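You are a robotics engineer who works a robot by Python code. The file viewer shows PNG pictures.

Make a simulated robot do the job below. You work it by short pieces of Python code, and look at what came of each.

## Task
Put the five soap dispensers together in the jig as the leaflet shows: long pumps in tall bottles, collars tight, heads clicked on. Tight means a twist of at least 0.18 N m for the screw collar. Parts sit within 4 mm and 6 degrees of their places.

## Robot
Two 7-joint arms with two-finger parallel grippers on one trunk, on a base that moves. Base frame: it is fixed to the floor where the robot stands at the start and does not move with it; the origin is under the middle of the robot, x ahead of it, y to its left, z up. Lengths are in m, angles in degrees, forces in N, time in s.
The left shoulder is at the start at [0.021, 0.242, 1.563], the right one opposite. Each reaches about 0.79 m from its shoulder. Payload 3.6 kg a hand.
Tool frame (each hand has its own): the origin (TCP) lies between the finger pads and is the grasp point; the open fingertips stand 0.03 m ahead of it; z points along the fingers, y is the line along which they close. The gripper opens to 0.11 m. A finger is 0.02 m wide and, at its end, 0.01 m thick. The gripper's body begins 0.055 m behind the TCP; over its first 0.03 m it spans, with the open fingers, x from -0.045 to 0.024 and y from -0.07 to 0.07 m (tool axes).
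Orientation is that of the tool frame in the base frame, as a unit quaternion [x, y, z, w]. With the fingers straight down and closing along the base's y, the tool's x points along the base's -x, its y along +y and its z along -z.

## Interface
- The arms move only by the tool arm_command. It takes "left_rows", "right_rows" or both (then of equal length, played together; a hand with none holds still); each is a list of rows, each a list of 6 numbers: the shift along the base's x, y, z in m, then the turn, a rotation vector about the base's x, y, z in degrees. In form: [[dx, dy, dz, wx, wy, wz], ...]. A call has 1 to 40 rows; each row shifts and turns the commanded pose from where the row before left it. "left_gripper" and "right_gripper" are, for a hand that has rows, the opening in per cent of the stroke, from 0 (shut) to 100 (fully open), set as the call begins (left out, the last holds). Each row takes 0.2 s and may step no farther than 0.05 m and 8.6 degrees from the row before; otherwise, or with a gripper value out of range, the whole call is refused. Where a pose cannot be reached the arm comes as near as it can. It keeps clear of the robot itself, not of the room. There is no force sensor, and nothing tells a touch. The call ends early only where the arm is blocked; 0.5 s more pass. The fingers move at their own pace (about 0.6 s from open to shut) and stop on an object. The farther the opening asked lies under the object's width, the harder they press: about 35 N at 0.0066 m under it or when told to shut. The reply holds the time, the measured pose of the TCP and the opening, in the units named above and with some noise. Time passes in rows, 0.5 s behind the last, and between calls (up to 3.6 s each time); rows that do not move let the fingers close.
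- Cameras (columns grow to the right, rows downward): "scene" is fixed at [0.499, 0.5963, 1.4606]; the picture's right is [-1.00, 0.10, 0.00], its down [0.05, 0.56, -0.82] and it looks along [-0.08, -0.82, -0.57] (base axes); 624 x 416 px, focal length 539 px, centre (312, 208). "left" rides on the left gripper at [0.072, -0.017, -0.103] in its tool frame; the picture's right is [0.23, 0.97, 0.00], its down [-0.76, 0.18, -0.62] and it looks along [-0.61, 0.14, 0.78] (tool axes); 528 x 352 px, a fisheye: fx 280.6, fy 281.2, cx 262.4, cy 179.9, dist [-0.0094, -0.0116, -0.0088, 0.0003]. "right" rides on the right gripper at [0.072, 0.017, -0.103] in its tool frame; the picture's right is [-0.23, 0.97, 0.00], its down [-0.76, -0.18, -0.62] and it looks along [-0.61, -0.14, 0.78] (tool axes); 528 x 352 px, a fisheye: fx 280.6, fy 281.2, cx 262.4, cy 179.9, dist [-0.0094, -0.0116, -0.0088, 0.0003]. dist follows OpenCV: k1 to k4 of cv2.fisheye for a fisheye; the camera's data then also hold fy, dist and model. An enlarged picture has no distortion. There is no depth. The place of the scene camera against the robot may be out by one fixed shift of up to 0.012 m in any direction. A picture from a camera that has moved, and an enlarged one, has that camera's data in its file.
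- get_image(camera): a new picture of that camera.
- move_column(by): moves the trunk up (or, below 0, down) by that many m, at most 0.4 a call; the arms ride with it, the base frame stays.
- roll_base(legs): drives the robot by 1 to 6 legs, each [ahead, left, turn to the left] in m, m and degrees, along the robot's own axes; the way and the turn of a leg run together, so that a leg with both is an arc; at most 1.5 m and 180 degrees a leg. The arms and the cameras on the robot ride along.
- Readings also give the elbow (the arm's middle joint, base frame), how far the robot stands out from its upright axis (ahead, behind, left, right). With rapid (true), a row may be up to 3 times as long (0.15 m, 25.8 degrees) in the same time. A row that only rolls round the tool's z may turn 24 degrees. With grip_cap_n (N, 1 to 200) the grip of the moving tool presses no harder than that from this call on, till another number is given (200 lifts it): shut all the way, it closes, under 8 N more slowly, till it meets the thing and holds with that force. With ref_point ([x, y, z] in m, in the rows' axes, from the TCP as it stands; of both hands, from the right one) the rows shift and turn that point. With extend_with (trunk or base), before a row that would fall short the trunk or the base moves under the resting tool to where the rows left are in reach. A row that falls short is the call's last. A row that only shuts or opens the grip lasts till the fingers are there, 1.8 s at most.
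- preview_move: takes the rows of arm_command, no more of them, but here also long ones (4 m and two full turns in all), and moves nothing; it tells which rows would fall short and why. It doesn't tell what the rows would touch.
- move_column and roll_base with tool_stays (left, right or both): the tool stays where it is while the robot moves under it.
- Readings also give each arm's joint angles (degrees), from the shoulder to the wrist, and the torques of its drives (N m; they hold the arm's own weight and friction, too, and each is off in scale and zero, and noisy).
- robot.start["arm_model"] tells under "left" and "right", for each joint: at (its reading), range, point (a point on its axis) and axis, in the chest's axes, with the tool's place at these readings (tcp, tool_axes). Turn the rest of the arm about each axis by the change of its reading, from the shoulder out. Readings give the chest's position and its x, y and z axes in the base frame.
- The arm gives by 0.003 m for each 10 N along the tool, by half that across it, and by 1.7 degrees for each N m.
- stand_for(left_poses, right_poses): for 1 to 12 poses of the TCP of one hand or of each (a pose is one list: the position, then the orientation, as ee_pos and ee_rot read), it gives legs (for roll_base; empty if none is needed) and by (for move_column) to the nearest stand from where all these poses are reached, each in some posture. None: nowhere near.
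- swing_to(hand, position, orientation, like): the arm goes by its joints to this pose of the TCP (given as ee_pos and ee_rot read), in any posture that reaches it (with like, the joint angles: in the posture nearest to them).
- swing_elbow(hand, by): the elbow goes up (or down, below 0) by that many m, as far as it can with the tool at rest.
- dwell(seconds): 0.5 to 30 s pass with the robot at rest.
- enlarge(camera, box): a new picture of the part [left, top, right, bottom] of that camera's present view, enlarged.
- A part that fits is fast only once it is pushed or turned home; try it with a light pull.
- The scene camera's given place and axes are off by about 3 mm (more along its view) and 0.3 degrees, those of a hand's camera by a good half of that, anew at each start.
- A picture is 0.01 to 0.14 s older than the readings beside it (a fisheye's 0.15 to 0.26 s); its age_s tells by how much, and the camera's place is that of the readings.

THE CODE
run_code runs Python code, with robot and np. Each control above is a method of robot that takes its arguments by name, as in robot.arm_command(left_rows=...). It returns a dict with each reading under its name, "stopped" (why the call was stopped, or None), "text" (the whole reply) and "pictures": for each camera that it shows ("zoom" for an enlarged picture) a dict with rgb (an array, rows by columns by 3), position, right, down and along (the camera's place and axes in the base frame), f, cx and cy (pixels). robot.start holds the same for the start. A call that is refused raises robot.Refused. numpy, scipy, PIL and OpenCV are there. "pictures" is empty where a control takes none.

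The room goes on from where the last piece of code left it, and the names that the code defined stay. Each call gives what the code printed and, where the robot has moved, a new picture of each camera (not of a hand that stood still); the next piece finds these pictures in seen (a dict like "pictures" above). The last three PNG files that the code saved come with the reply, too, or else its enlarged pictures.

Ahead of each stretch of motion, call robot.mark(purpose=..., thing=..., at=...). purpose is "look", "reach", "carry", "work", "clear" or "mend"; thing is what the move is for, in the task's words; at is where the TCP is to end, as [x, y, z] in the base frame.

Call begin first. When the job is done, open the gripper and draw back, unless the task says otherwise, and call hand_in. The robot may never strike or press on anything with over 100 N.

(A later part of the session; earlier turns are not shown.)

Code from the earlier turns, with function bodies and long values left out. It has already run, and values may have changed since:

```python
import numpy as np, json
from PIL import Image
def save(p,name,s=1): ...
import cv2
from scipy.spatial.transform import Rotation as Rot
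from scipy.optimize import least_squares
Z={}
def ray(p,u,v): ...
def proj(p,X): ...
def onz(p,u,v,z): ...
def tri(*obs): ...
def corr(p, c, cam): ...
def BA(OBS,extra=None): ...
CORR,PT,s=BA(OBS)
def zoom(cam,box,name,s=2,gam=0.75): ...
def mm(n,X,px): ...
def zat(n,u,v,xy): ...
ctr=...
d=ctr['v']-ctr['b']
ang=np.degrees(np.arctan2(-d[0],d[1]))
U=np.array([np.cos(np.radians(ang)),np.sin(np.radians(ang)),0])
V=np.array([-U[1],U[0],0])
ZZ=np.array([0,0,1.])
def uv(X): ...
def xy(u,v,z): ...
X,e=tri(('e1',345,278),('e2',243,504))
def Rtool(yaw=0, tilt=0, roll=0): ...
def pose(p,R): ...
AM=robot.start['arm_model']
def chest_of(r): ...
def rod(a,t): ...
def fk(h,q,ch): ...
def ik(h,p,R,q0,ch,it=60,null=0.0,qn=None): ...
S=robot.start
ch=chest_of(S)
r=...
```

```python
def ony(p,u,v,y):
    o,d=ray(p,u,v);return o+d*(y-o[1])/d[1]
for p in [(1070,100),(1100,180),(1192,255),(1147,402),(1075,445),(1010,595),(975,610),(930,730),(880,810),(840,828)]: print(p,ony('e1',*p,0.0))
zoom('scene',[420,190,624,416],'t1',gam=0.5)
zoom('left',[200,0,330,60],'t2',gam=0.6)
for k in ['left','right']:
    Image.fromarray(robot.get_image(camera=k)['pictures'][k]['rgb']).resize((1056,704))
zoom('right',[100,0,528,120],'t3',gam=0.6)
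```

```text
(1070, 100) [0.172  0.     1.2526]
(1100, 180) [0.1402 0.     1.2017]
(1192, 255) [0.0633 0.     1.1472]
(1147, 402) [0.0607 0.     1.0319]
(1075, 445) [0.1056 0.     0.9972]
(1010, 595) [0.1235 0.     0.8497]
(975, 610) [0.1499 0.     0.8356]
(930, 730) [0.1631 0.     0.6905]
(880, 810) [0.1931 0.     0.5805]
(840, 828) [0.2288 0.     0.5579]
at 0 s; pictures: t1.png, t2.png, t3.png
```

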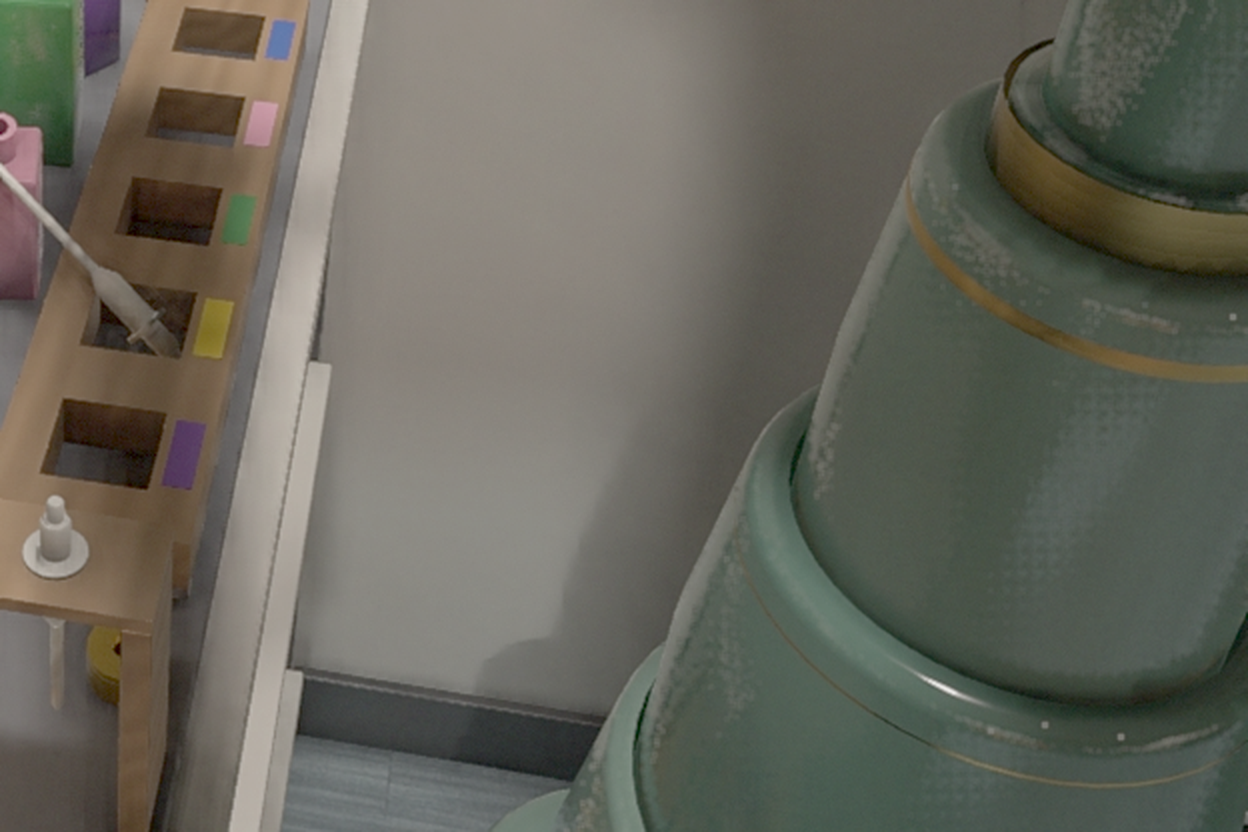

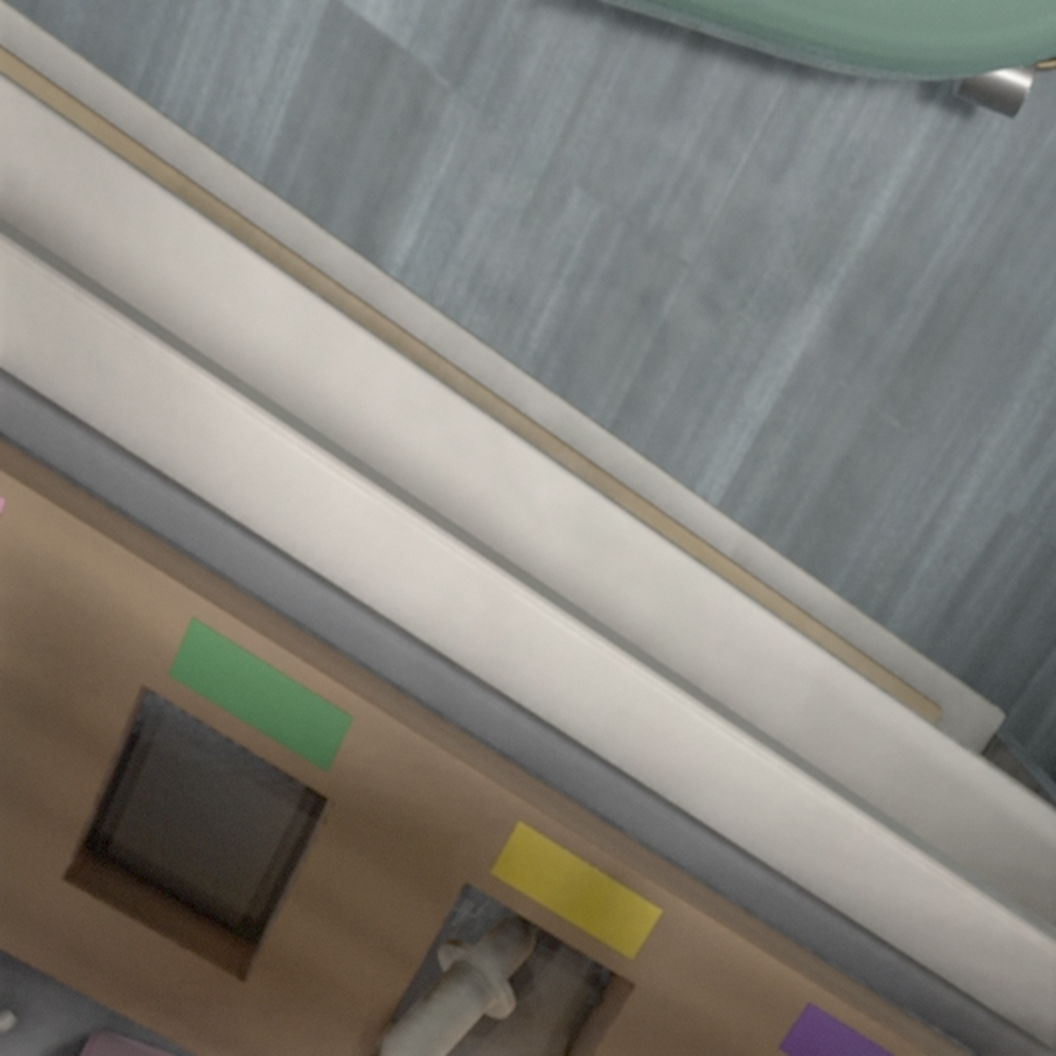

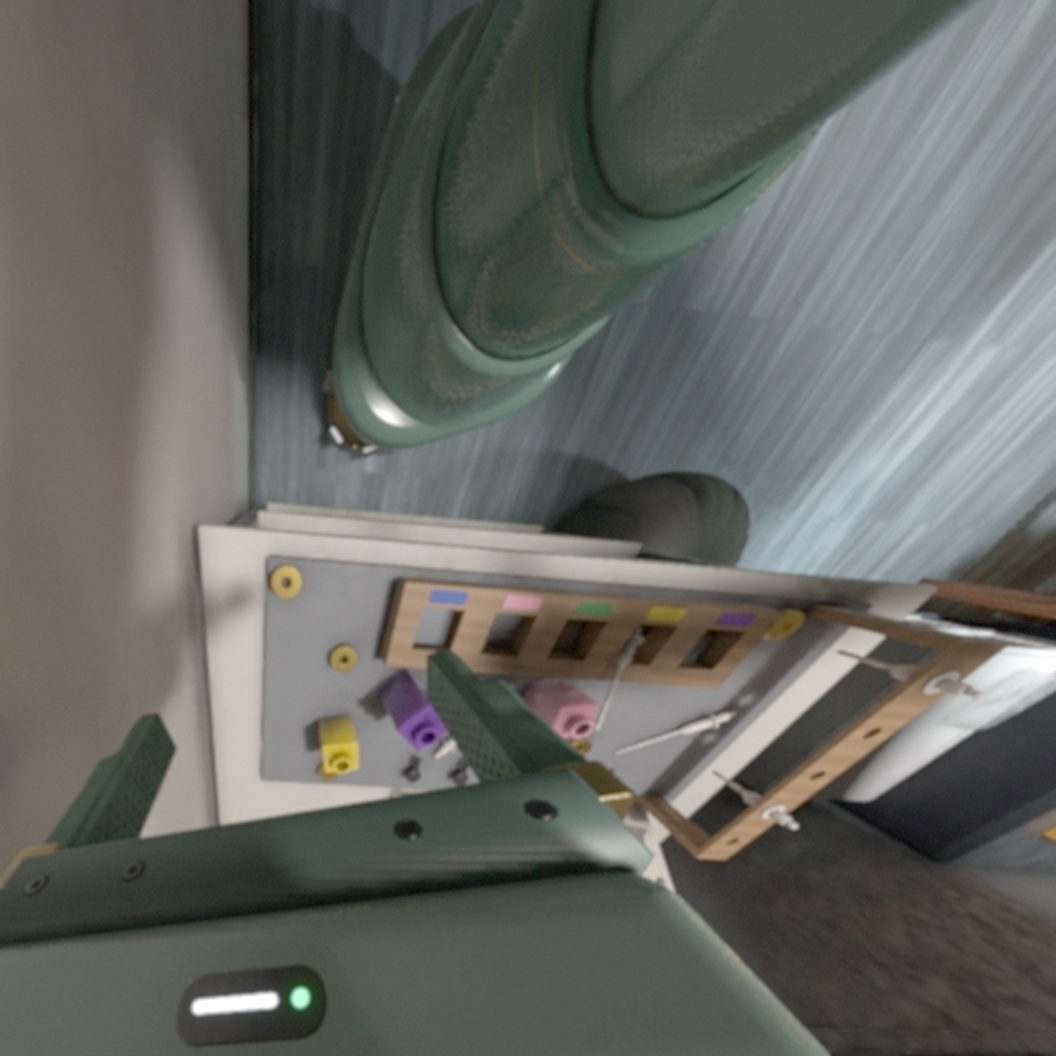

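```python
sil=[('l2',660,208),('l2',700,180),('l2',790,160),('l2',860,178),('l2',930,230),('l2',972,320),('l2',955,410),('l2',920,460),('r2',250,205),('r2',320,130),('r2',400,95),('r2',535,76),('r2',620,100),('r2',670,185),('r2',645,280)]
RR=[ray(*o) for o in sil]
s=least_squares(lambda v:[np.linalg.norm(np.cross(v[:3]-o,d))-v[3] for o,d in RR],[0.5,0.5,0.2,0.2]);print('pouf',uv(s.x[:3]),s.x[3],s.fun)
print('handle',uv(tri(('t2',938,715),('l2',574,168))[0]), [uv(onz('t2',938,715,z)) for z in (0.3,0.4,0.45)])
# gripper housing of the left hand, from the scene camera: use known tool x planes
pl=np.array(S['left_ee_pos']);Rl=Rot.from_quat(S['left_ee_rot'])
def totool(X,p=pl,R=Rl): return R.inv().apply(X-p)
def onplane(n,u,v,p0,nn):
    o,d=ray(n,u,v);return o+d*((p0-o)@nn)/(d@nn)
for nm,q,y in [('tipL',(585,783),0.065),('tipR',(702,783),0.065),('far tipL',(476,541),-0.055),('far tipR',(570,539),-0.055),('step',(722,643),0.07),('brass',(762,400),0.07),('rail',(808,297),0.06),('railL',(548,305),0.06),('house',(830,165),0.06),('houseL',(560,183),0.06),('box',(384,210),0.02),('boxR',(500,208),0.02)]:
    print(nm,totool(onplane('g1',*q,pl+Rl.apply([0,y,0]),Rl.apply([0,1,0]))))
for nm,q,x in [('rail l',(290,597),0.021),('rail r',(745,655),0.021),('house l',(158,780),0.024),('house r',(828,800),0.024),('house l0',(297,606),0.024),('house r0',(745,658),0.024)]:
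    print(nm,totool(onplane('e2',*q,pl+Rl.apply([x,0,0]),Rl.apply([1,0,0]))))
zoom('left',[90,85,210,205],'f1');zoom('left',[320,125,440,245],'f2')
```

```text
pouf [0.4151 0.6661 0.1426] 0.20967530337072257 [-0.0007  0.0023  0.0002 -0.0053 -0.0053  0.0025  0.0025 -0.0016 -0.0041  0.0073  0.0003 -0.0009  0.0029  0.0025 -0.0025]
handle [0.2778 0.0242 1.3194] [array([0.3486, 0.3074, 0.3   ]), array([0.3417, 0.2796, 0.4   ]), array([0.3382, 0.2657, 0.45  ])]
tipL [-0.0121  0.065   0.0317]
tipR [0.0093 0.065  0.0326]
far tipL [-0.0105 -0.055   0.0327]
far tipR [ 0.0092 -0.055   0.033 ]
step [0.009  0.07   0.0039]
brass [ 0.0118  0.07   -0.039 ]
rail [ 0.0207  0.06   -0.0529]
railL [-0.0234  0.06   -0.0529]
house [ 0.0221  0.06   -0.0745]
houseL [-0.0227  0.06   -0.0728]
box [-0.0449  0.02   -0.0575]
boxR [-0.0244  0.02   -0.0573]
rail l [ 0.021  -0.0538 -0.0734]
rail r [ 0.021   0.0555 -0.0735]
house l [ 0.024  -0.0486 -0.0998]
house r [ 0.024   0.0484 -0.0998]
house l0 [ 0.024  -0.0493 -0.0768]
house r0 [ 0.024   0.0508 -0.0761]
at 0 s; pictures: f1.png, f2.png
```

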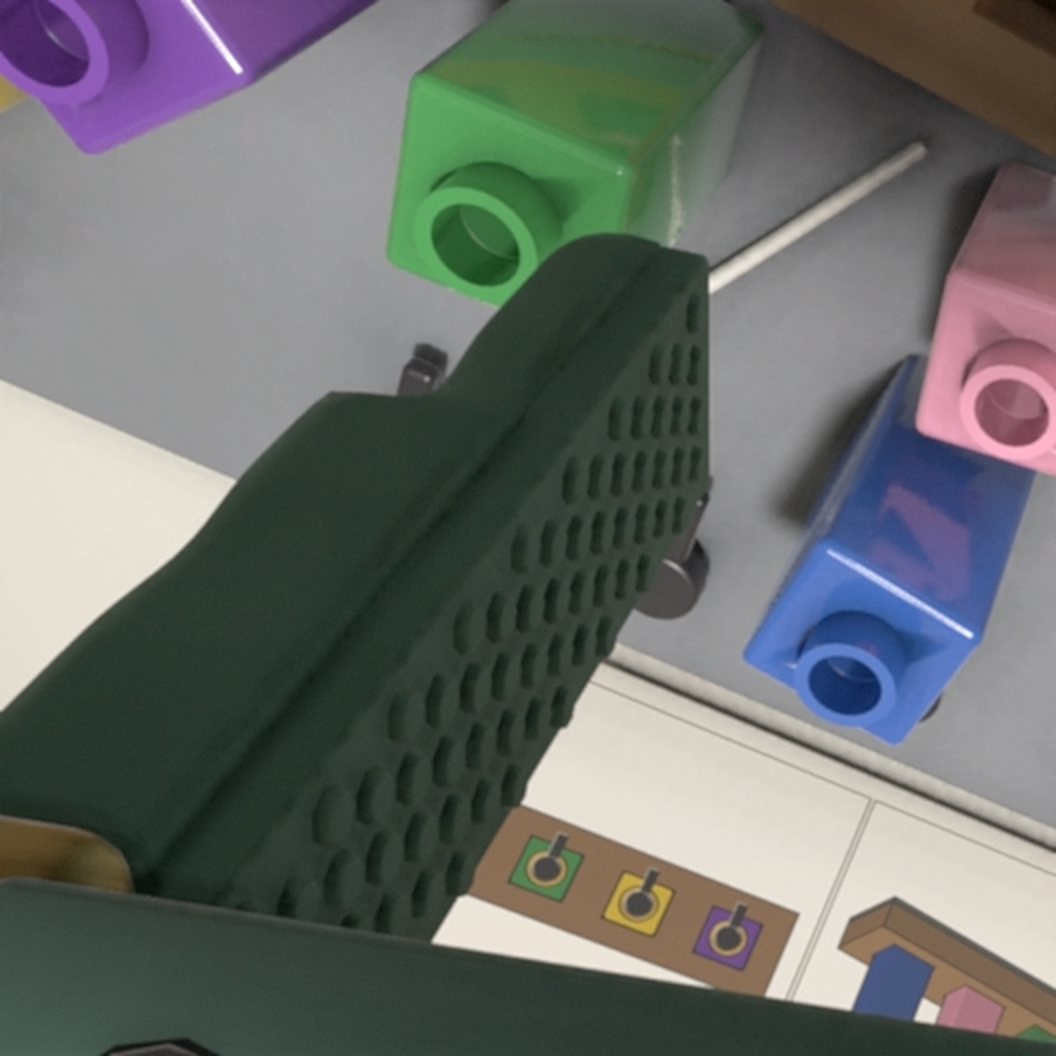

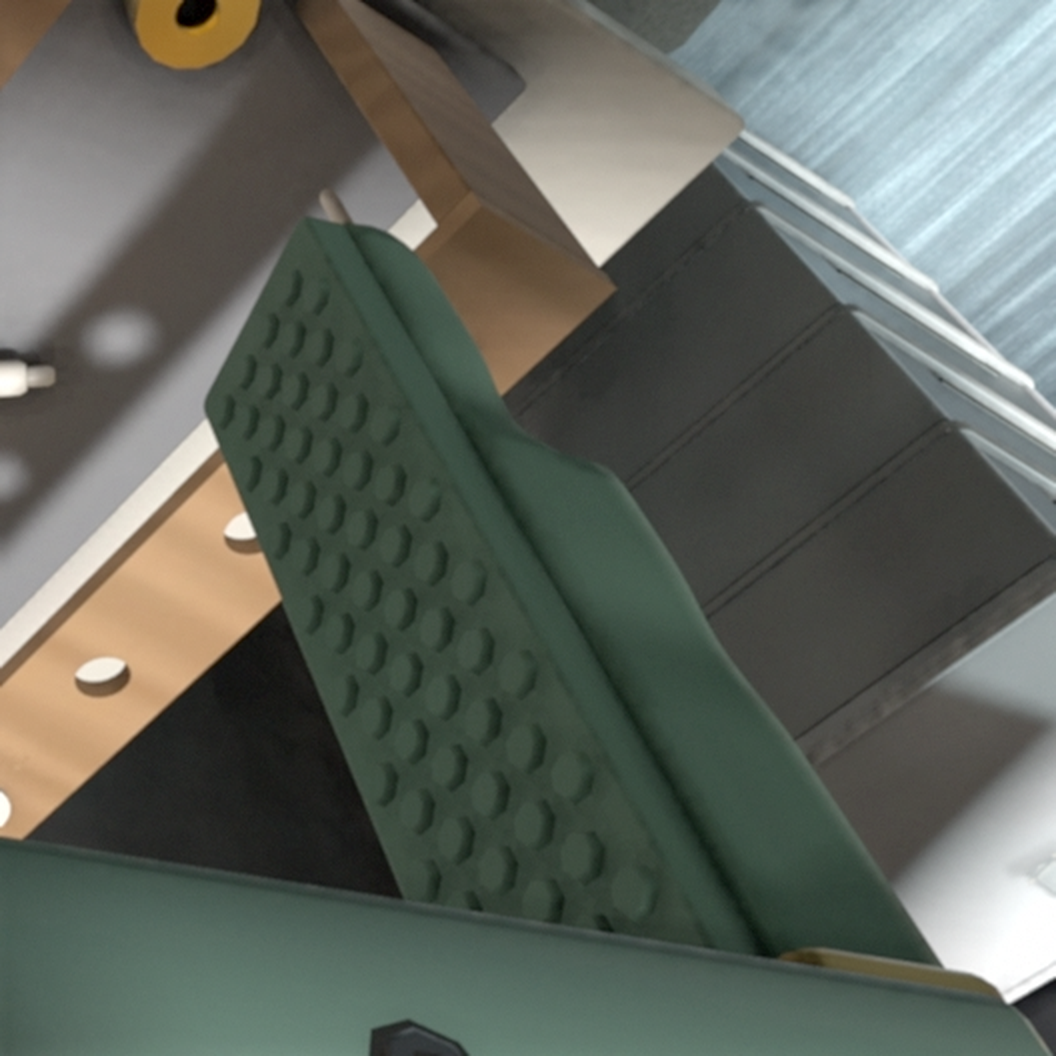

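```python
for n,y,pts in [('f1',-0.055,[(706,257),(709,472)]),('f2',0.055,[(308,217),(205,408)])]:
    for q in pts: print(n,totool(onplane(n,*q,pl+Rl.apply([0,y,0]),Rl.apply([0,1,0]))), totool(onplane(n,*q,pl+Rl.apply([0,0,0.03]),Rl.apply([0,0,1]))))
    print([proj(n,pl+Rl.apply([x,y,0.03])) for x in (0.01,-0.01)])
def stand(u0,v0,z,hd=None):
    return xy(u0,v0,z),Rot.from_euler('z',ang if hd is None else hd,degrees=True).as_matrix()
rng=np.random.default_rng(0)
def sols(h,p,R,ch,n=40):
    out=[];rg=AM[h]['rg']
    for i in range(n):
        q,e,a,el=ik(h,p,R,rng.uniform(rg[:,0],rg[:,1]),ch,it=50)
        if e<5e-4 and a<0.3: out.append((q,uv(el)))
    return out
def tcp_from_tip(tip,R): return np.array(tip)-R.apply([0,0,0.03])
ch1=stand(0.07,0.14,1.32)
for nm,h,tip,R in [('c3','right',(0.617,-0.209,0.863),Rtool()),('c1','right',(0.375,-0.286,0.863),Rtool()),('h3','right',(0.613,0.051,0.866),Rtool()),('h3t','right',(0.613,0.051,0.866),Rtool(0,15)),('blue high','right',(0.405,-0.127,1.02),Rtool()),('green high','right',(0.405,0.02,1.02),Rtool()),('purple high','right',(0.405,0.17,1.02),Rtool()),
   ('R1','left',(0.558,0.3,1.06),Rtool()),('h4','left',(0.613,0.121,0.866),Rtool(0,15)),('c4','left',(0.551,0.125,0.863),Rtool()),('PA','left',(0.44,0.075,0.905),Rtool(-22,33)),('PB','left',(0.495,0.28,0.872),Rtool(-52,65,180))]:
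    o=sols(h,tcp_from_tip(xy(*tip),R),R,ch1,24)
    o.sort(key=lambda t:t[1][2])
    print(nm,len(o))
    for q,el in (o[:1]+o[-1:]): print('    ',np.round(q),el)
```

```text
f1 [ 0.0078 -0.055   0.0316] [ 0.0085 -0.0545  0.03  ]
f1 [-0.011  -0.055   0.0324] [-0.0095 -0.0543  0.03  ]
[array([699.4392, 236.7662]), array([699.9486, 475.6642])]
f2 [0.0108 0.055  0.0262] [0.0089 0.0571 0.03  ]
f2 [-0.0083  0.055   0.0263] [-0.0106  0.057   0.03  ]
[array([290.1276, 200.4605]), array([186.1871, 397.9813])]
c3 11
     [  49.    6.   17.   36.   23. -102.   17.] [ 0.341  -0.1411  1.1376]
     [  79.   22. -139.   36.  149.  -61.   20.] [ 0.3758 -0.2026  1.243 ]
c1 10
     [   7.   -0.   36.  104.   50. -142.   17.] [ 0.1511 -0.1162  1.0134]
     [ 94.   0. 144. 104.  92.  43.  60.] [ 0.4023 -0.1193  1.318 ]
h3 11
     [  50.  -13.   -9.   31.   29. -100.   47.] [ 0.3415 -0.0264  1.1499]
     [  78.   -6. -141.   31.  -68.   65. -168.] [ 0.3866 -0.0526  1.2337]
h3t 8
     [ 32. -19.   0.  61.  10. -95.  38.] [ 0.2715 -0.0017  1.0856]
     [  88.   -1. -147.   61.  -86.   38. -126.] [ 0.4    -0.0808  1.2836]
blue high 9
     [  26.   45.  -28.  126.  129. -159.  119.] [ 0.2144 -0.3114  1.124 ]
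     [ -65.  126.   43.  126. -113.   71. -133.] [ 0.2779 -0.3437  1.3837]
green high 6
     [  58.   34.  -70.  121. -160.  131. -148.] [ 0.3269 -0.2528  1.1827]
     [ 116.   21. -136.  121.  110.  -56.  103.] [ 0.3675 -0.1937  1.4317]
purple high 8
     [  64.    7.  -78.  102. -160.  129. -137.] [ 0.3734 -0.113   1.1881]
     [ 127.  -19. -143.  102.  -48.   36. -118.] [0.3345 0.0172 1.4755]
R1 8
     [  56.   20.  -44.   86.  119. -156.  111.] [0.3506 0.4695 1.1705]
     [ 119.   14. -146.   86.  -65.   59. -153.] [0.3696 0.4426 1.4471]
h4 4
     [ 43. -23. -15.  38.  12. -85.  53.] [0.3041 0.2532 1.1315]
     [  77.  -14. -136.   38.  -91.   53. -136.] [0.3746 0.2848 1.2336]
c4 8
     [  41.  -21.  -20.   43.   33. -107.   63.] [0.2993 0.263  1.12  ]
     [  82.  -16. -146.   43.  -65.   58. -148.] [0.3793 0.2815 1.2557]
PA 13
     [  7.  -6. -48. 102.  16. -97.  55.] [0.1442 0.3301 1.0159]
     [  98.  -20. -146.  102.   53.  -55.  151.] [0.3782 0.2612 1.3373]
PB 13
     [  -3.   -9.   20.   93. -148.   86. -110.] [0.1022 0.3427 1.0095]
     [  74.   37. -147.   93.  -66.  -49.   -8.] [0.3336 0.5548 1.2265]
at 0 s; pictures: none, as the robot has not moved
```

```python
LAST=dict(robot.start)
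def upd(r,show=True):
    LAST.update({k:v for k,v in r.items() if k not in('pictures','text')})
    if r.get('stopped'): print('STOPPED',r['stopped'])
    if show:
        for h in ('left','right'):
            if h+'_ee_pos' in r:
                print(h,'uv',uv(r[h+'_ee_pos']),'w',r[h+'_grip_width'],'q',r.get(h+'_joint angles'),'elbow',np.round(uv(r[h+'_elbow']),3) if h+'_elbow' in r else None)
    return r
def meas(h,r=None):
    r=r or LAST;return np.array(r[h+'_ee_pos']),Rot.from_quat(r[h+'_ee_rot'])
th=ang-0.1;D=xy(0.07,0.13,0)-np.array([-0.0016,0.0012,0])
al=Rot.from_euler('z',-th/2-0.1,degrees=True).apply(D)/np.sinc(np.radians(th/2)/np.pi)
robot.mark(purpose='reach',thing='bottles and the pump in the jig',at=list(map(float,xy(0.34,-0.25,1.17))))
r=upd(robot.roll_base(legs=[[float(al[0]),float(al[1]),float(th)]]))
print(r['text']);print(r['pictures'].keys())
```

```text
left uv [0.4175 0.0884 1.2158] w 0.1099 q [78.0, 3.9, -105.4, 92.1, -129.3, 88.8, -114.4] elbow [0.395 0.365 1.487]
right uv [ 0.3403 -0.2503  1.1704] w 0.11 q [-4.4, 3.6, 25.9, 120.5, 79.7, -163.5, 50.9] elbow [ 0.093 -0.143  1.251]
t: 2.0
left_ee_pos: [0.425, -0.0391, 1.2158]
left_ee_rot: [0.15, 0.989, 0.001, 0.0]
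left_grip_width: 0.1099
left_joint angles: [78.0, 3.9, -105.4, 92.1, -129.3, 88.8, -114.4]
left_joint torques: [10.17, -0.75, 7.24, -0.23, -0.23, 0.09, -0.14]
left_elbow: [0.4853, 0.2315, 1.4874]
right_ee_pos: [0.251, -0.3398, 1.1704]
right_ee_rot: [0.151, 0.989, 0.0, 0.0]
right_grip_width: 0.11
right_joint angles: [-4.4, 3.6, 25.9, 120.5, 79.7, -163.5, 50.9]
right_joint torques: [5.5, 4.23, 0.59, 5.86, -0.04, -0.15, 0.04]
right_elbow: [0.0465, -0.1641, 1.2514]
trunk travel left (down, up): [-0.676, 0.087]
robot x, y, heading: [0.1064, 0.1051, -17.4]
stands out: [0.408, 0.311, 0.305, 0.45]
chest position: [0.1089, 0.102, 1.5617]
chest axes: [[0.9547, -0.2975, -0.0029], [0.2975, 0.9547, -0.0008], [0.003, -0.0001, 1.0]]
dict_keys([])
at 2 s; pictures: scene, right, left
```

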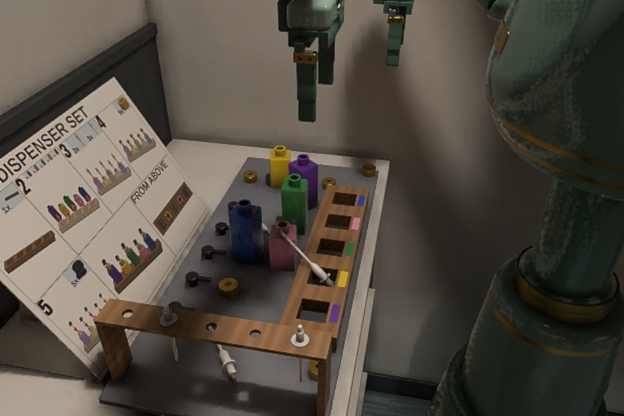

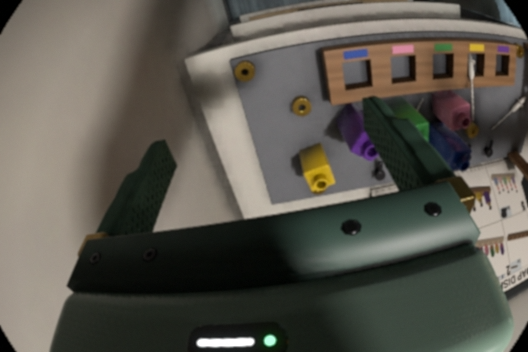

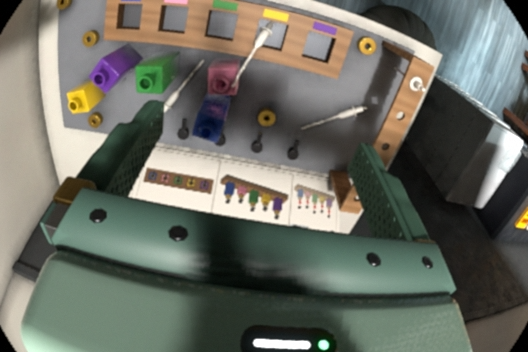

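```python
def cur(cam):
    r=robot.get_image(camera=cam);upd(r,False);p=dict(r['pictures'][cam]);p['cam']=cam;return corr(p,CORR[cam],cam)
def circ(c,r,n=(0,0,1),N=48):
    n=np.array(n,float);n/=np.linalg.norm(n);a=np.cross(n,[1,0,0] if abs(n[0])<0.9 else [0,1,0]);a/=np.linalg.norm(a);b=np.cross(n,a)
    t=np.linspace(0,2*np.pi,N+1)[:,None];return np.array(c)+r*(np.cos(t)*a+np.sin(t)*b)
def sq(c,half,yaw):
    R=Rot.from_euler('z',ang+yaw,degrees=True);return np.array(c)+R.apply(np.array([[1,1,0],[1,-1,0],[-1,-1,0],[-1,1,0],[1,1,0]])*half)
def look(cam,X,rad,name,gam=0.65,lines=None,s=1.5):
    p=cur(cam);X=np.array(X);d=X-p['position'];P=proj(p,circ(X,rad,d,16))
    H,W=p['rgb'].shape[:2];b=[max(0,P[:,0].min()),max(0,P[:,1].min()),min(W,P[:,0].max()+1),min(H,P[:,1].max()+1)]
    zoom(cam,b,name,s=s,gam=gam);Z[name]['gam']=gam
    Z[name]['tool']={h:meas(h) for h in('left','right')}
    if lines is not None: over(name,lines)
def over(name,lines,out=None,col=(255,0,0)):
    p=Z[name];a=(255*(p['rgb']/255.)**p.get('gam',0.65)).astype(np.uint8);s=p['s']
    im=np.array(Image.fromarray(a).resize((int(a.shape[1]*s),int(a.shape[0]*s)),Image.LANCZOS))
    for L in lines:
        L=np.asarray(L)
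        if ((L-p['position'])@p['along']).min()<0.01: continue
        P=np.clip(proj(p,L),-5000,5000);cv2.polylines(im,[np.round(P*16).astype(np.int32)],False,col,1,cv2.LINE_AA,4)
    Image.fromarray(im).save((out or name)+'.png')
MAT=0.8603
BOT={'v':[0.4866,-0.1356,45,0.113],'y':[0.5499,-0.2092,10,0.085],'g':[0.4855,-0.0609,10,0.113],'p':[0.482,0.0419,11,0.085],'b':[0.5466,0.0347,-9,0.113]}
POC={k:uv(ctr[k]) for k in ctr}
def bottle_lines(b,z0=None):
    z0=MAT if z0 is None else z0
    u,v,yw,h=b;L=[circ(xy(u,v,z0+h),0.011),circ(xy(u,v,z0+h),0.008),sq(xy(u,v,z0+h-0.013),0.02,yw),sq(xy(u,v,z0),0.02,yw)]
    return L+[np.array([L[2][i],L[3][i]]) for i in range(4)]
def jig_lines(): return [sq(xy(*POC[k]),0.0213,0) for k in POC]
def all_lines(): return jig_lines()+sum([bottle_lines(BOT[k]) for k in BOT],[])
look('left',xy(0.48,0.04,0.92),0.08,'l5',lines=all_lines())
look('left',xy(0.49,-0.13,0.92),0.10,'l6',lines=all_lines())
look('right',xy(0.48,-0.16,0.92),0.10,'r5',lines=all_lines())
```

```text
at 2 s; pictures: l5.png, l6.png, r5.png
```

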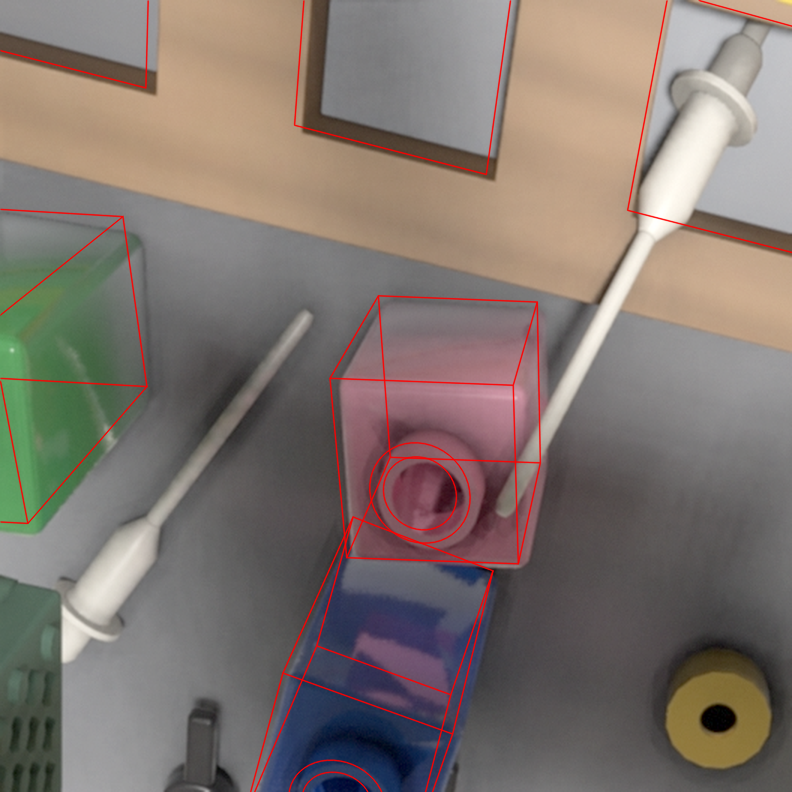

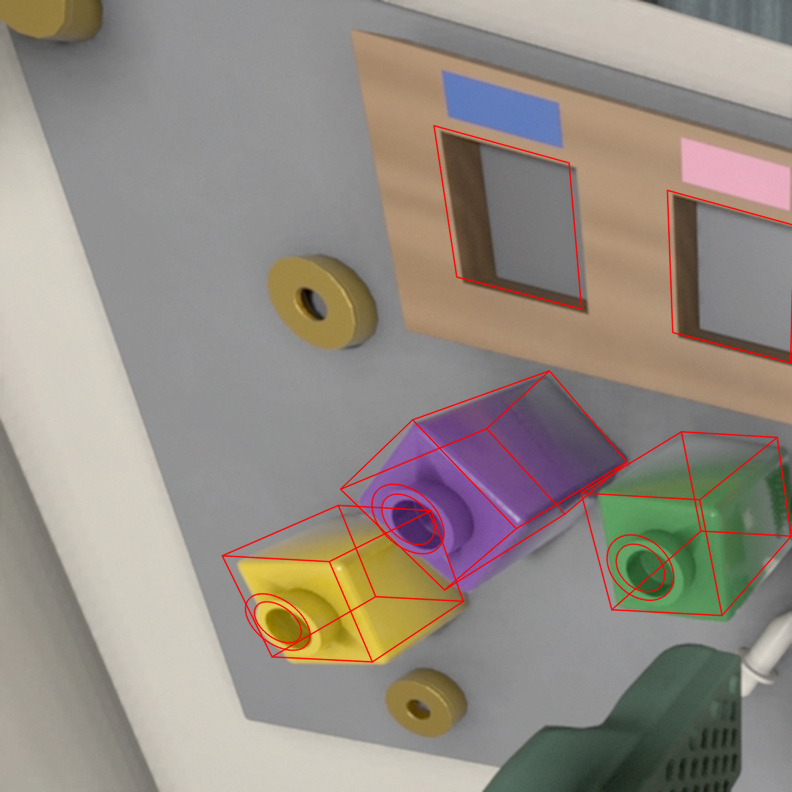

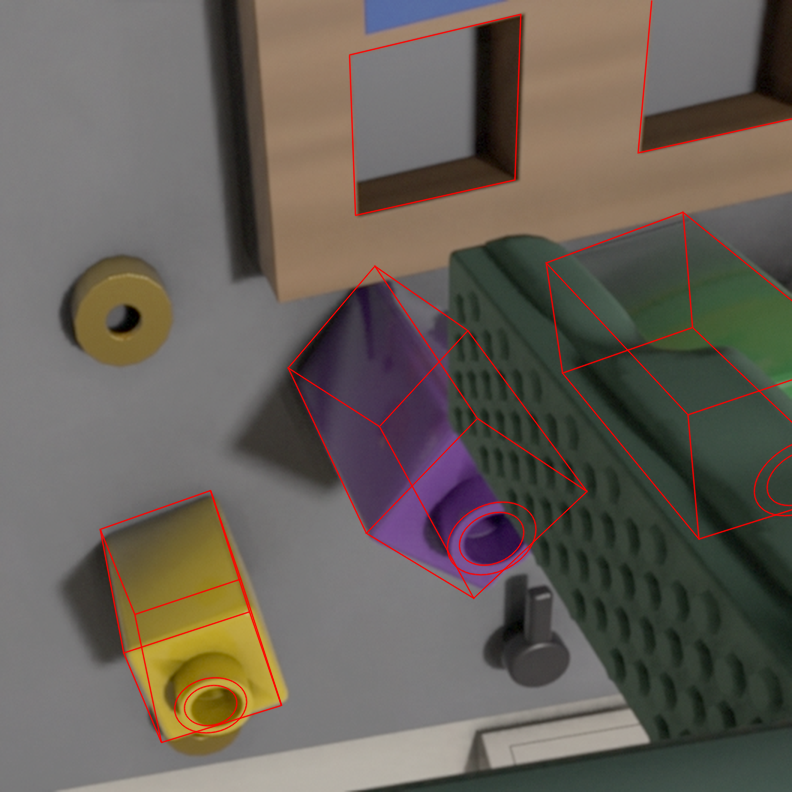

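```python
for i in range(5):
    r=robot.get_image(camera='left');p=r['pictures']['left'];print(p['position'],p['along'],p['right'],[k for k in r if k!='pictures'] if i==0 else '')
print(r['text'])
r=robot.enlarge(camera='left',box=[100,100,200,200]);p=r['pictures']['zoom'];print(p['position'],p['along'],r.keys())
print(seen['left']['position'],seen['left']['along'])
pl,Rl=meas('left');print(pl+Rl.apply([0.072,-0.017,-0.103]))
```

```text
[ 0.3508 -0.033   1.3184] [ 0.6202 -0.0439 -0.7831] [0.0715 0.9974 0.0009] ['stopped', 'text', 'taken']
[ 0.3508 -0.033   1.3184] [ 0.6202 -0.0439 -0.7831] [0.0715 0.9974 0.0009] 
[ 0.3508 -0.033   1.3184] [ 0.6202 -0.0439 -0.7831] [0.0715 0.9974 0.0009] 
[ 0.3508 -0.033   1.3184] [ 0.6202 -0.0439 -0.7831] [0.0715 0.9974 0.0009] 
[ 0.3508 -0.033   1.3184] [ 0.6202 -0.0439 -0.7831] [0.0715 0.9974 0.0009] 
taken
[ 0.3508 -0.033   1.3184] [ 0.6202 -0.0439 -0.7831] dict_keys(['stopped', 'text', '4.14 times; it has an f, cx and cy of its own', 'pictures'])
[ 0.3508 -0.033   1.3184] [ 0.6202 -0.0439 -0.7831]
[ 0.3512 -0.0342  1.3188]
at 2 s; pictures: 067_zoom.png
```

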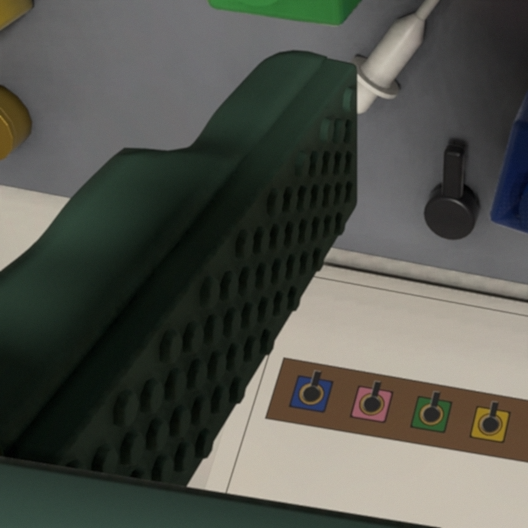

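```python
def camT(p):
    M=np.array([p['right'],p['down'],p['along']]).T;a,_,b=np.linalg.svd(M);return np.array(p['position']),a@b
for nm,R_,pics in [('start',robot.start,robot.start['pictures']),('now',LAST,seen)]:
    ch=chest_of(R_)
    for h in('left','right'):
        c,M=camT(pics[h]);x,T,_,_=fk(h,R_[h+'_joint angles'],ch);p,R=meas(h,R_)
        print(nm,h,'cam',c,'in fk tool',T.T@(c-x),Rot.from_matrix(T.T@M).as_rotvec(degrees=True),'in read tool',R.inv().apply(c-p),(R.inv()*Rot.from_matrix(M)).as_rotvec(degrees=True))
```

```text
start left cam [ 0.2727 -0.0587  1.3198] in fk tool [ 0.0727 -0.0157 -0.1026] [-32.5144 -25.7069  73.7485] in read tool [ 0.0732 -0.0156 -0.1042] [-32.6096 -25.8561  73.6249]
start right cam [ 0.1976 -0.3645  1.2713] in fk tool [ 0.0707  0.0176 -0.1008] [-27.3778 -34.5251  98.7335] in read tool [ 0.0707  0.018  -0.1003] [-27.3134 -34.4857  98.7446]
now left cam [ 0.3508 -0.033   1.3184] in fk tool [ 0.0735 -0.015  -0.1028] [-32.5011 -25.6204  73.8064] in read tool [ 0.0727 -0.016  -0.1026] [-32.3719 -25.7706  73.7463]
now right cam [ 0.1865 -0.3037  1.2715] in fk tool [ 0.072   0.0169 -0.102 ] [-27.3648 -34.4397  98.7496] in read tool [ 0.0723  0.0152 -0.1011] [-27.2589 -34.3629  98.6612]
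at 2 s; pictures: none, as the robot has not moved
```

```python
from scipy.ndimage import map_coordinates, gaussian_filter
def edges(p,X,T,rng_m,thr=2.0,first=0):
    """p: pinhole picture dict (corrected); X,T: model points, tangents. returns idx, plane normals in camera axes, pixel points"""
    q=dict(p);q['s']=1
    if 'fl' not in p: p['fl']=[gaussian_filter(255*(p['rgb'][...,c]/255.)**0.6,0.8) for c in range(3)]
    P=proj(q,X);t=proj(q,X+T*1e-4)-P;t/=np.linalg.norm(t,axis=1)[:,None]+1e-12;n=np.c_[-t[:,1],t[:,0]]
    dep=(X-p['position'])@p['along'];H,W=p['rgb'].shape[:2];idx=[];M=[];Q=[]
    for i in range(len(X)):
        if dep[i]<0.02: continue
        R=max(2.5,rng_m*p['f']/dep[i])
        if not(R+3<P[i,0]<W-R-4 and R+3<P[i,1]<H-R-4): continue
        s=np.arange(-R-1,R+1.01,0.5);G=P[i]+s[:,None,None]*n[i]+np.array([-2,-1,0,1,2])[None,:,None]*t[i]
        I=np.array([map_coordinates(c,[G[...,1],G[...,0]],order=1).mean(1) for c in p['fl']]).T
        g=np.linalg.norm(I[2:]-I[:-2],axis=1);ss=s[1:-1];w=g*np.exp(-0.5*(ss/R)**2)
        pk=[k for k in range(1,len(g)-1) if g[k]>=g[k-1] and g[k]>=g[k+1] and g[k]>thr]
        if not pk: continue
        k=max(pk,key=lambda k:w[k])
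        o=ss[k]+0.25*(g[k-1]-g[k+1])/(g[k-1]-2*g[k]+g[k+1]-1e-9)
        e=P[i]+o*n[i];a=np.array([(e[0]-p['cx'])/p['f'],(e[1]-p['cy'])/p['f'],1]);m=np.cross(a,[t[i,0],t[i,1],0]);idx.append(i);M.append(m/np.linalg.norm(m));Q.append(e)
    return np.array(idx,int),np.array(M).reshape(-1,3),np.array(Q).reshape(-1,2)
def resid(p,X,M):
    c,A=camT(p);return np.sum(((X-c)@A)*M,1)   # metres off the edge plane
def fit(names,model,x0,rngs=(0.003,0.0015,0.0008,0.0005),prior=None,show=True):
    x=np.array(x0,float)
    for rg in rngs:
        D=[]
        for n in names:
            X,T=model(x,Z[n]);D.append((n,)+edges(Z[n],X,T,rg))
        def f(y):
            r=[resid(Z[n],model(y,Z[n])[0][i],M)/0.0002 for n,i,M,Q in D if len(i)]
            if prior is not None: r.append((y-x0)/np.array(prior))
            return np.concatenate(r)
        s=least_squares(f,x,loss='cauchy',f_scale=max(1,rg/0.0008),x_scale='jac');x=s.x
    if show: print('fit',names,x,'n',len(s.fun),'inl %.2f'%np.mean(np.abs(s.fun)<1.5),'med %.2fmm'%(0.2*np.median(np.abs(s.fun))))
    fit.D=D;return x
def seg(a,b,N=10,m=0.1):
    t=np.linspace(m,1-m,N)[:,None];a=np.array(a);b=np.array(b);return a+t*(b-a),np.tile((b-a)/np.linalg.norm(b-a),(N,1))
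def cat(L): return np.vstack([l[0] for l in L]),np.vstack([l[1] for l in L])
def cpts(c,r,n=(0,0,1),N=36):
    C=circ(c,r,n,N)[:-1];T=np.cross(np.array(n,float),C-c);return C,T/np.linalg.norm(T,axis=1)[:,None]
JK='bpgyv'
def jig_model(x,p=None,keys=JK):
    u,v,yw,z,half,pitch=x;R=Rot.from_euler('z',ang+yw,degrees=True);L=[]
    for k in keys:
        c=xy(u,v,z)+R.apply([0,(JK.index(k)-2)*pitch,0]);S_=sq(c,half,yw)
        L+=[seg(S_[j],S_[j+1]) for j in range(4)]
    return cat(L)
JIG=np.array([0.40505,0.02188,0,0.8949,0.0213,0.07467])
look('left',xy(0.405,-0.09,0.895),0.08,'la');look('left',xy(0.405,0.02,0.895),0.06,'lb');look('left',xy(0.405,0.135,0.895),0.08,'lc')
look('right',xy(0.405,-0.09,0.895),0.08,'ra');look('right',xy(0.405,0.09,0.895),0.12,'rb')
look('scene',xy(0.405,-0.07,0.895),0.07,'sa');look('scene',xy(0.405,0.11,0.895),0.08,'sb')
pr=[0.01,0.01,1,0.01,0.001,1e-4]
for ns in (['l1','l2'],['r1','r2'],['la','lb','lc'],['ra','rb'],['sa','sb']): fit(ns,jig_model,JIG,prior=pr)
```

```text
fit ['l1', 'l2'] [0.4051 0.0217 0.0128 0.8955 0.0214 0.0747] n 275 inl 0.80 med 0.10mm
fit ['r1', 'r2'] [0.4051 0.0214 0.1166 0.8949 0.0213 0.0747] n 239 inl 0.90 med 0.11mm
fit ['la', 'lb', 'lc'] [0.4059 0.0238 0.1518 0.8942 0.0216 0.0747] n 231 inl 1.00 med 0.05mm
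fit ['ra', 'rb'] [0.4046 0.0223 0.2224 0.8941 0.0211 0.0747] n 302 inl 0.67 med 0.13mm
fit ['sa', 'sb'] [ 0.4051  0.0215 -0.0353  0.8944  0.0214  0.0747] n 233 inl 0.99 med 0.03mm
at 2 s; pictures: rb.png, sa.png, sb.png
```

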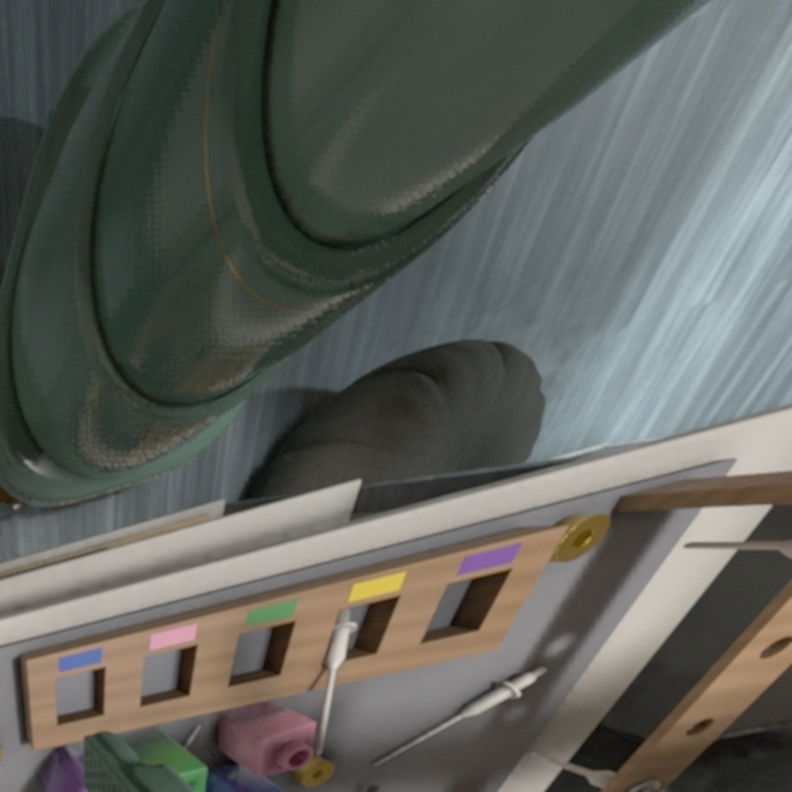

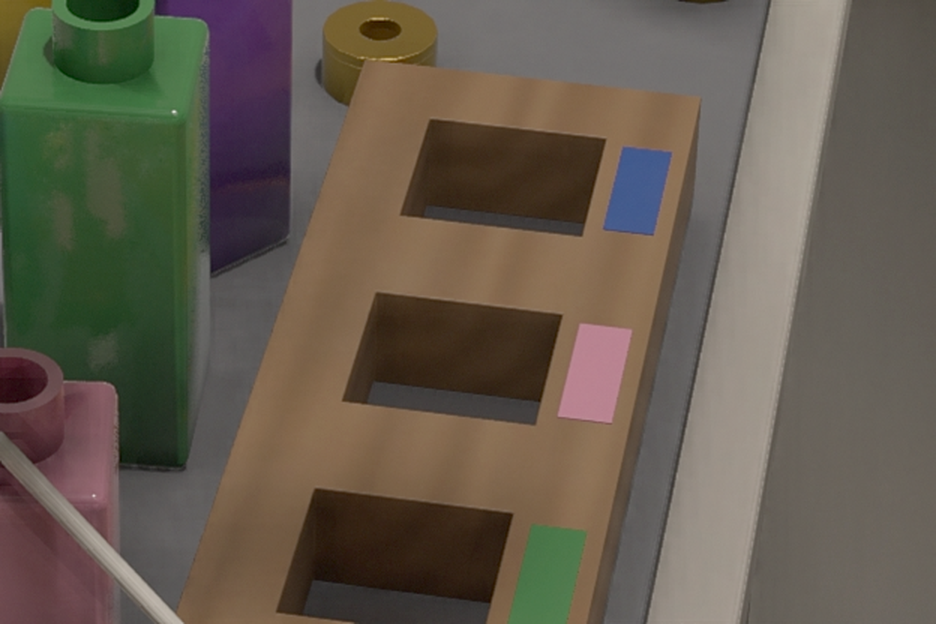

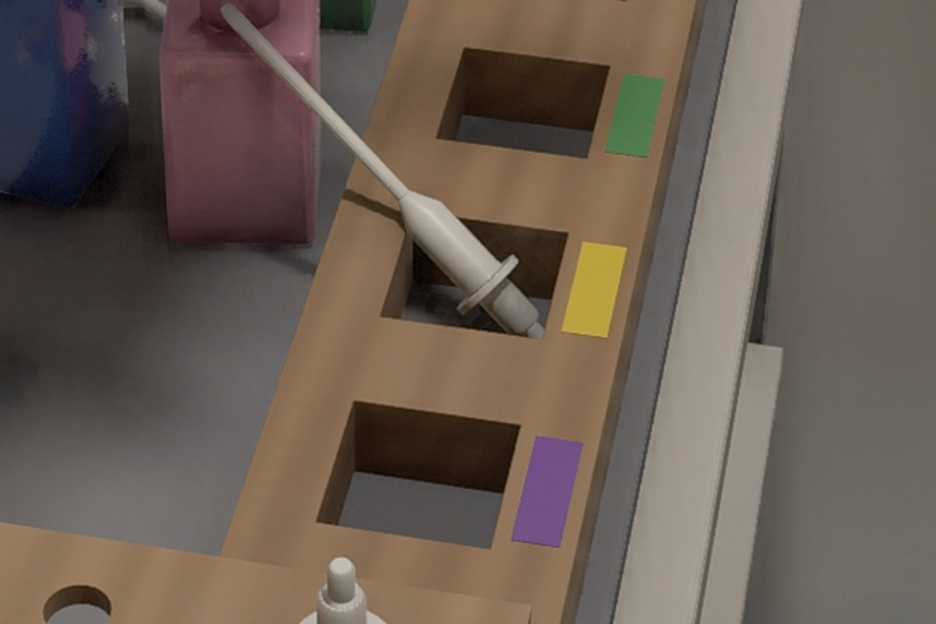

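```python
JIG=np.array([0.4051,0.0217,0.0,0.8947,0.02145,0.07467])
def register(names,model,apply_to=(),pri=(0.001,0.15),rngs=(0.003,0.0015,0.0008,0.0005),show=True):
    base={n:dict(Z[n]) for n in list(names)+list(apply_to)};c=np.zeros(6);sg=np.r_[[pri[0]]*3,[np.radians(pri[1])]*3]
    for rg in rngs:
        D=[]
        for n in names:
            p=corr(base[n],c,0);X,T=model(p);i,M,Q=edges(p,X,T,rg);D.append((n,X[i],M))
            if 'fl' in p: base[n]['fl']=p['fl']
        s=least_squares(lambda y:np.concatenate([resid(corr(base[n],y*sg,0),X,M)/0.0002 for n,X,M in D if len(X)]+[y*3]),c/sg,loss='cauchy',f_scale=max(1,rg/0.0008));c=s.x*sg
    for n in base: Z[n]=corr(base[n],c,0)
    if show: print('reg',names,np.round(c[:3]*1000,2),np.round(np.degrees(c[3:]),3),'n',len(s.fun),'med %.2f'%(0.2*np.median(np.abs(s.fun))))
    return c
def box_sil(c,R,half,r,cam,skip_bottom=False):
    L=[];half=np.array(half);A=R.as_matrix()
    for k in range(3):
        i,j=[a for a in range(3) if a!=k]
        for si in(-1,1):
            for sj in(-1,1):
                m=c+A[:,i]*si*(half[i]-r)+A[:,j]*sj*(half[j]-r);w=cam-m
                fi=w@A[:,i]*si>r;fj=w@A[:,j]*sj>r
                n=np.cross(A[:,k],w);n/=np.linalg.norm(n)
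                if n@(A[:,i]*si+A[:,j]*sj)<0: n=-n
                X,T=seg(m+r*n-A[:,k]*(half[k]-r),m+r*n+A[:,k]*(half[k]-r),12)
                if fi==fj: X=X+np.array([0,0,50.])
                L.append((X,T))
    return cat(L)
def bottle_model(h):
    def m(x,p):
        u,v,yw,z0,half,ro,ri=x;R=Rot.from_euler('z',ang+yw,degrees=True)
        return cat([cpts(xy(u,v,z0+h),ro),cpts(xy(u,v,z0+h),ri),box_sil(xy(u,v,z0+(h-0.013)/2),R,[half,half,(h-0.013)/2],0.002,p['position'])])
    return m
for k in BOT:
    b=BOT[k];look('scene',xy(b[0],b[1],0.86+b[3]/2),0.06,'s'+k+'0');look('left',xy(b[0],b[1],0.86+b[3]/2),0.06,'l'+k+'0');look('right',xy(b[0],b[1],0.86+b[3]/2),0.06,'r'+k+'0')
register(['la','lb','lc'],lambda p:jig_model(JIG),['l5','l6']+['l'+k+'0' for k in BOT])
register(['ra'],lambda p:jig_model(JIG),['r5']+['r'+k+'0' for k in BOT])
BF={}
for k in BOT:
    b=BOT[k];x0=[b[0],b[1],b[2],0.8598,0.02,0.011,0.008]
    if k=='v': x0[2]=50
    ns=['s'+k+'0','l'+k+'0']+(['r'+k+'0'] if k in 'vy' else [])
    BF[k]=fit(ns,bottle_model(b[3]),x0,rngs=(0.002,0.0012,0.0007,0.0005),prior=[0.005,0.005,10,0.002,0.001,0.0005,0.0005])
    BOT[k]=[*BF[k][:3],b[3]]
MAT=0.8598
over('l5',all_lines());over('l6',all_lines());over('s2',all_lines(),'s2o')
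```

```text
reg ['la', 'lb', 'lc'] [-2.28  0.22 -0.37] [ 0.137 -0.031  0.159] n 231 med 0.11
reg ['ra'] [-0.99 -0.08  0.14] [ 0.084 -0.058  0.18 ] n 107 med 0.07
fit ['sv0', 'lv0', 'rv0'] [ 0.4871 -0.1356 53.023   0.8593  0.0202  0.0111  0.008 ] n 354 inl 0.70 med 0.13mm
fit ['sy0', 'ly0', 'ry0'] [ 0.5504 -0.2087 12.7792  0.8599  0.0206  0.0111  0.008 ] n 389 inl 0.75 med 0.15mm
fit ['sg0', 'lg0'] [ 0.4861 -0.0604  4.4954  0.8593  0.0201  0.0111  0.008 ] n 265 inl 0.75 med 0.18mm
fit ['sp0', 'lp0'] [0.4821 0.0417 9.7458 0.8595 0.0207 0.0112 0.0079] n 282 inl 0.77 med 0.12mm
fit ['sb0', 'lb0'] [  0.5469   0.0341 -10.3815   0.8593   0.0202   0.0111   0.0079] n 282 inl 0.62 med 0.22mm
at 2 s; pictures: l5.png, l6.png, s2o.png
```

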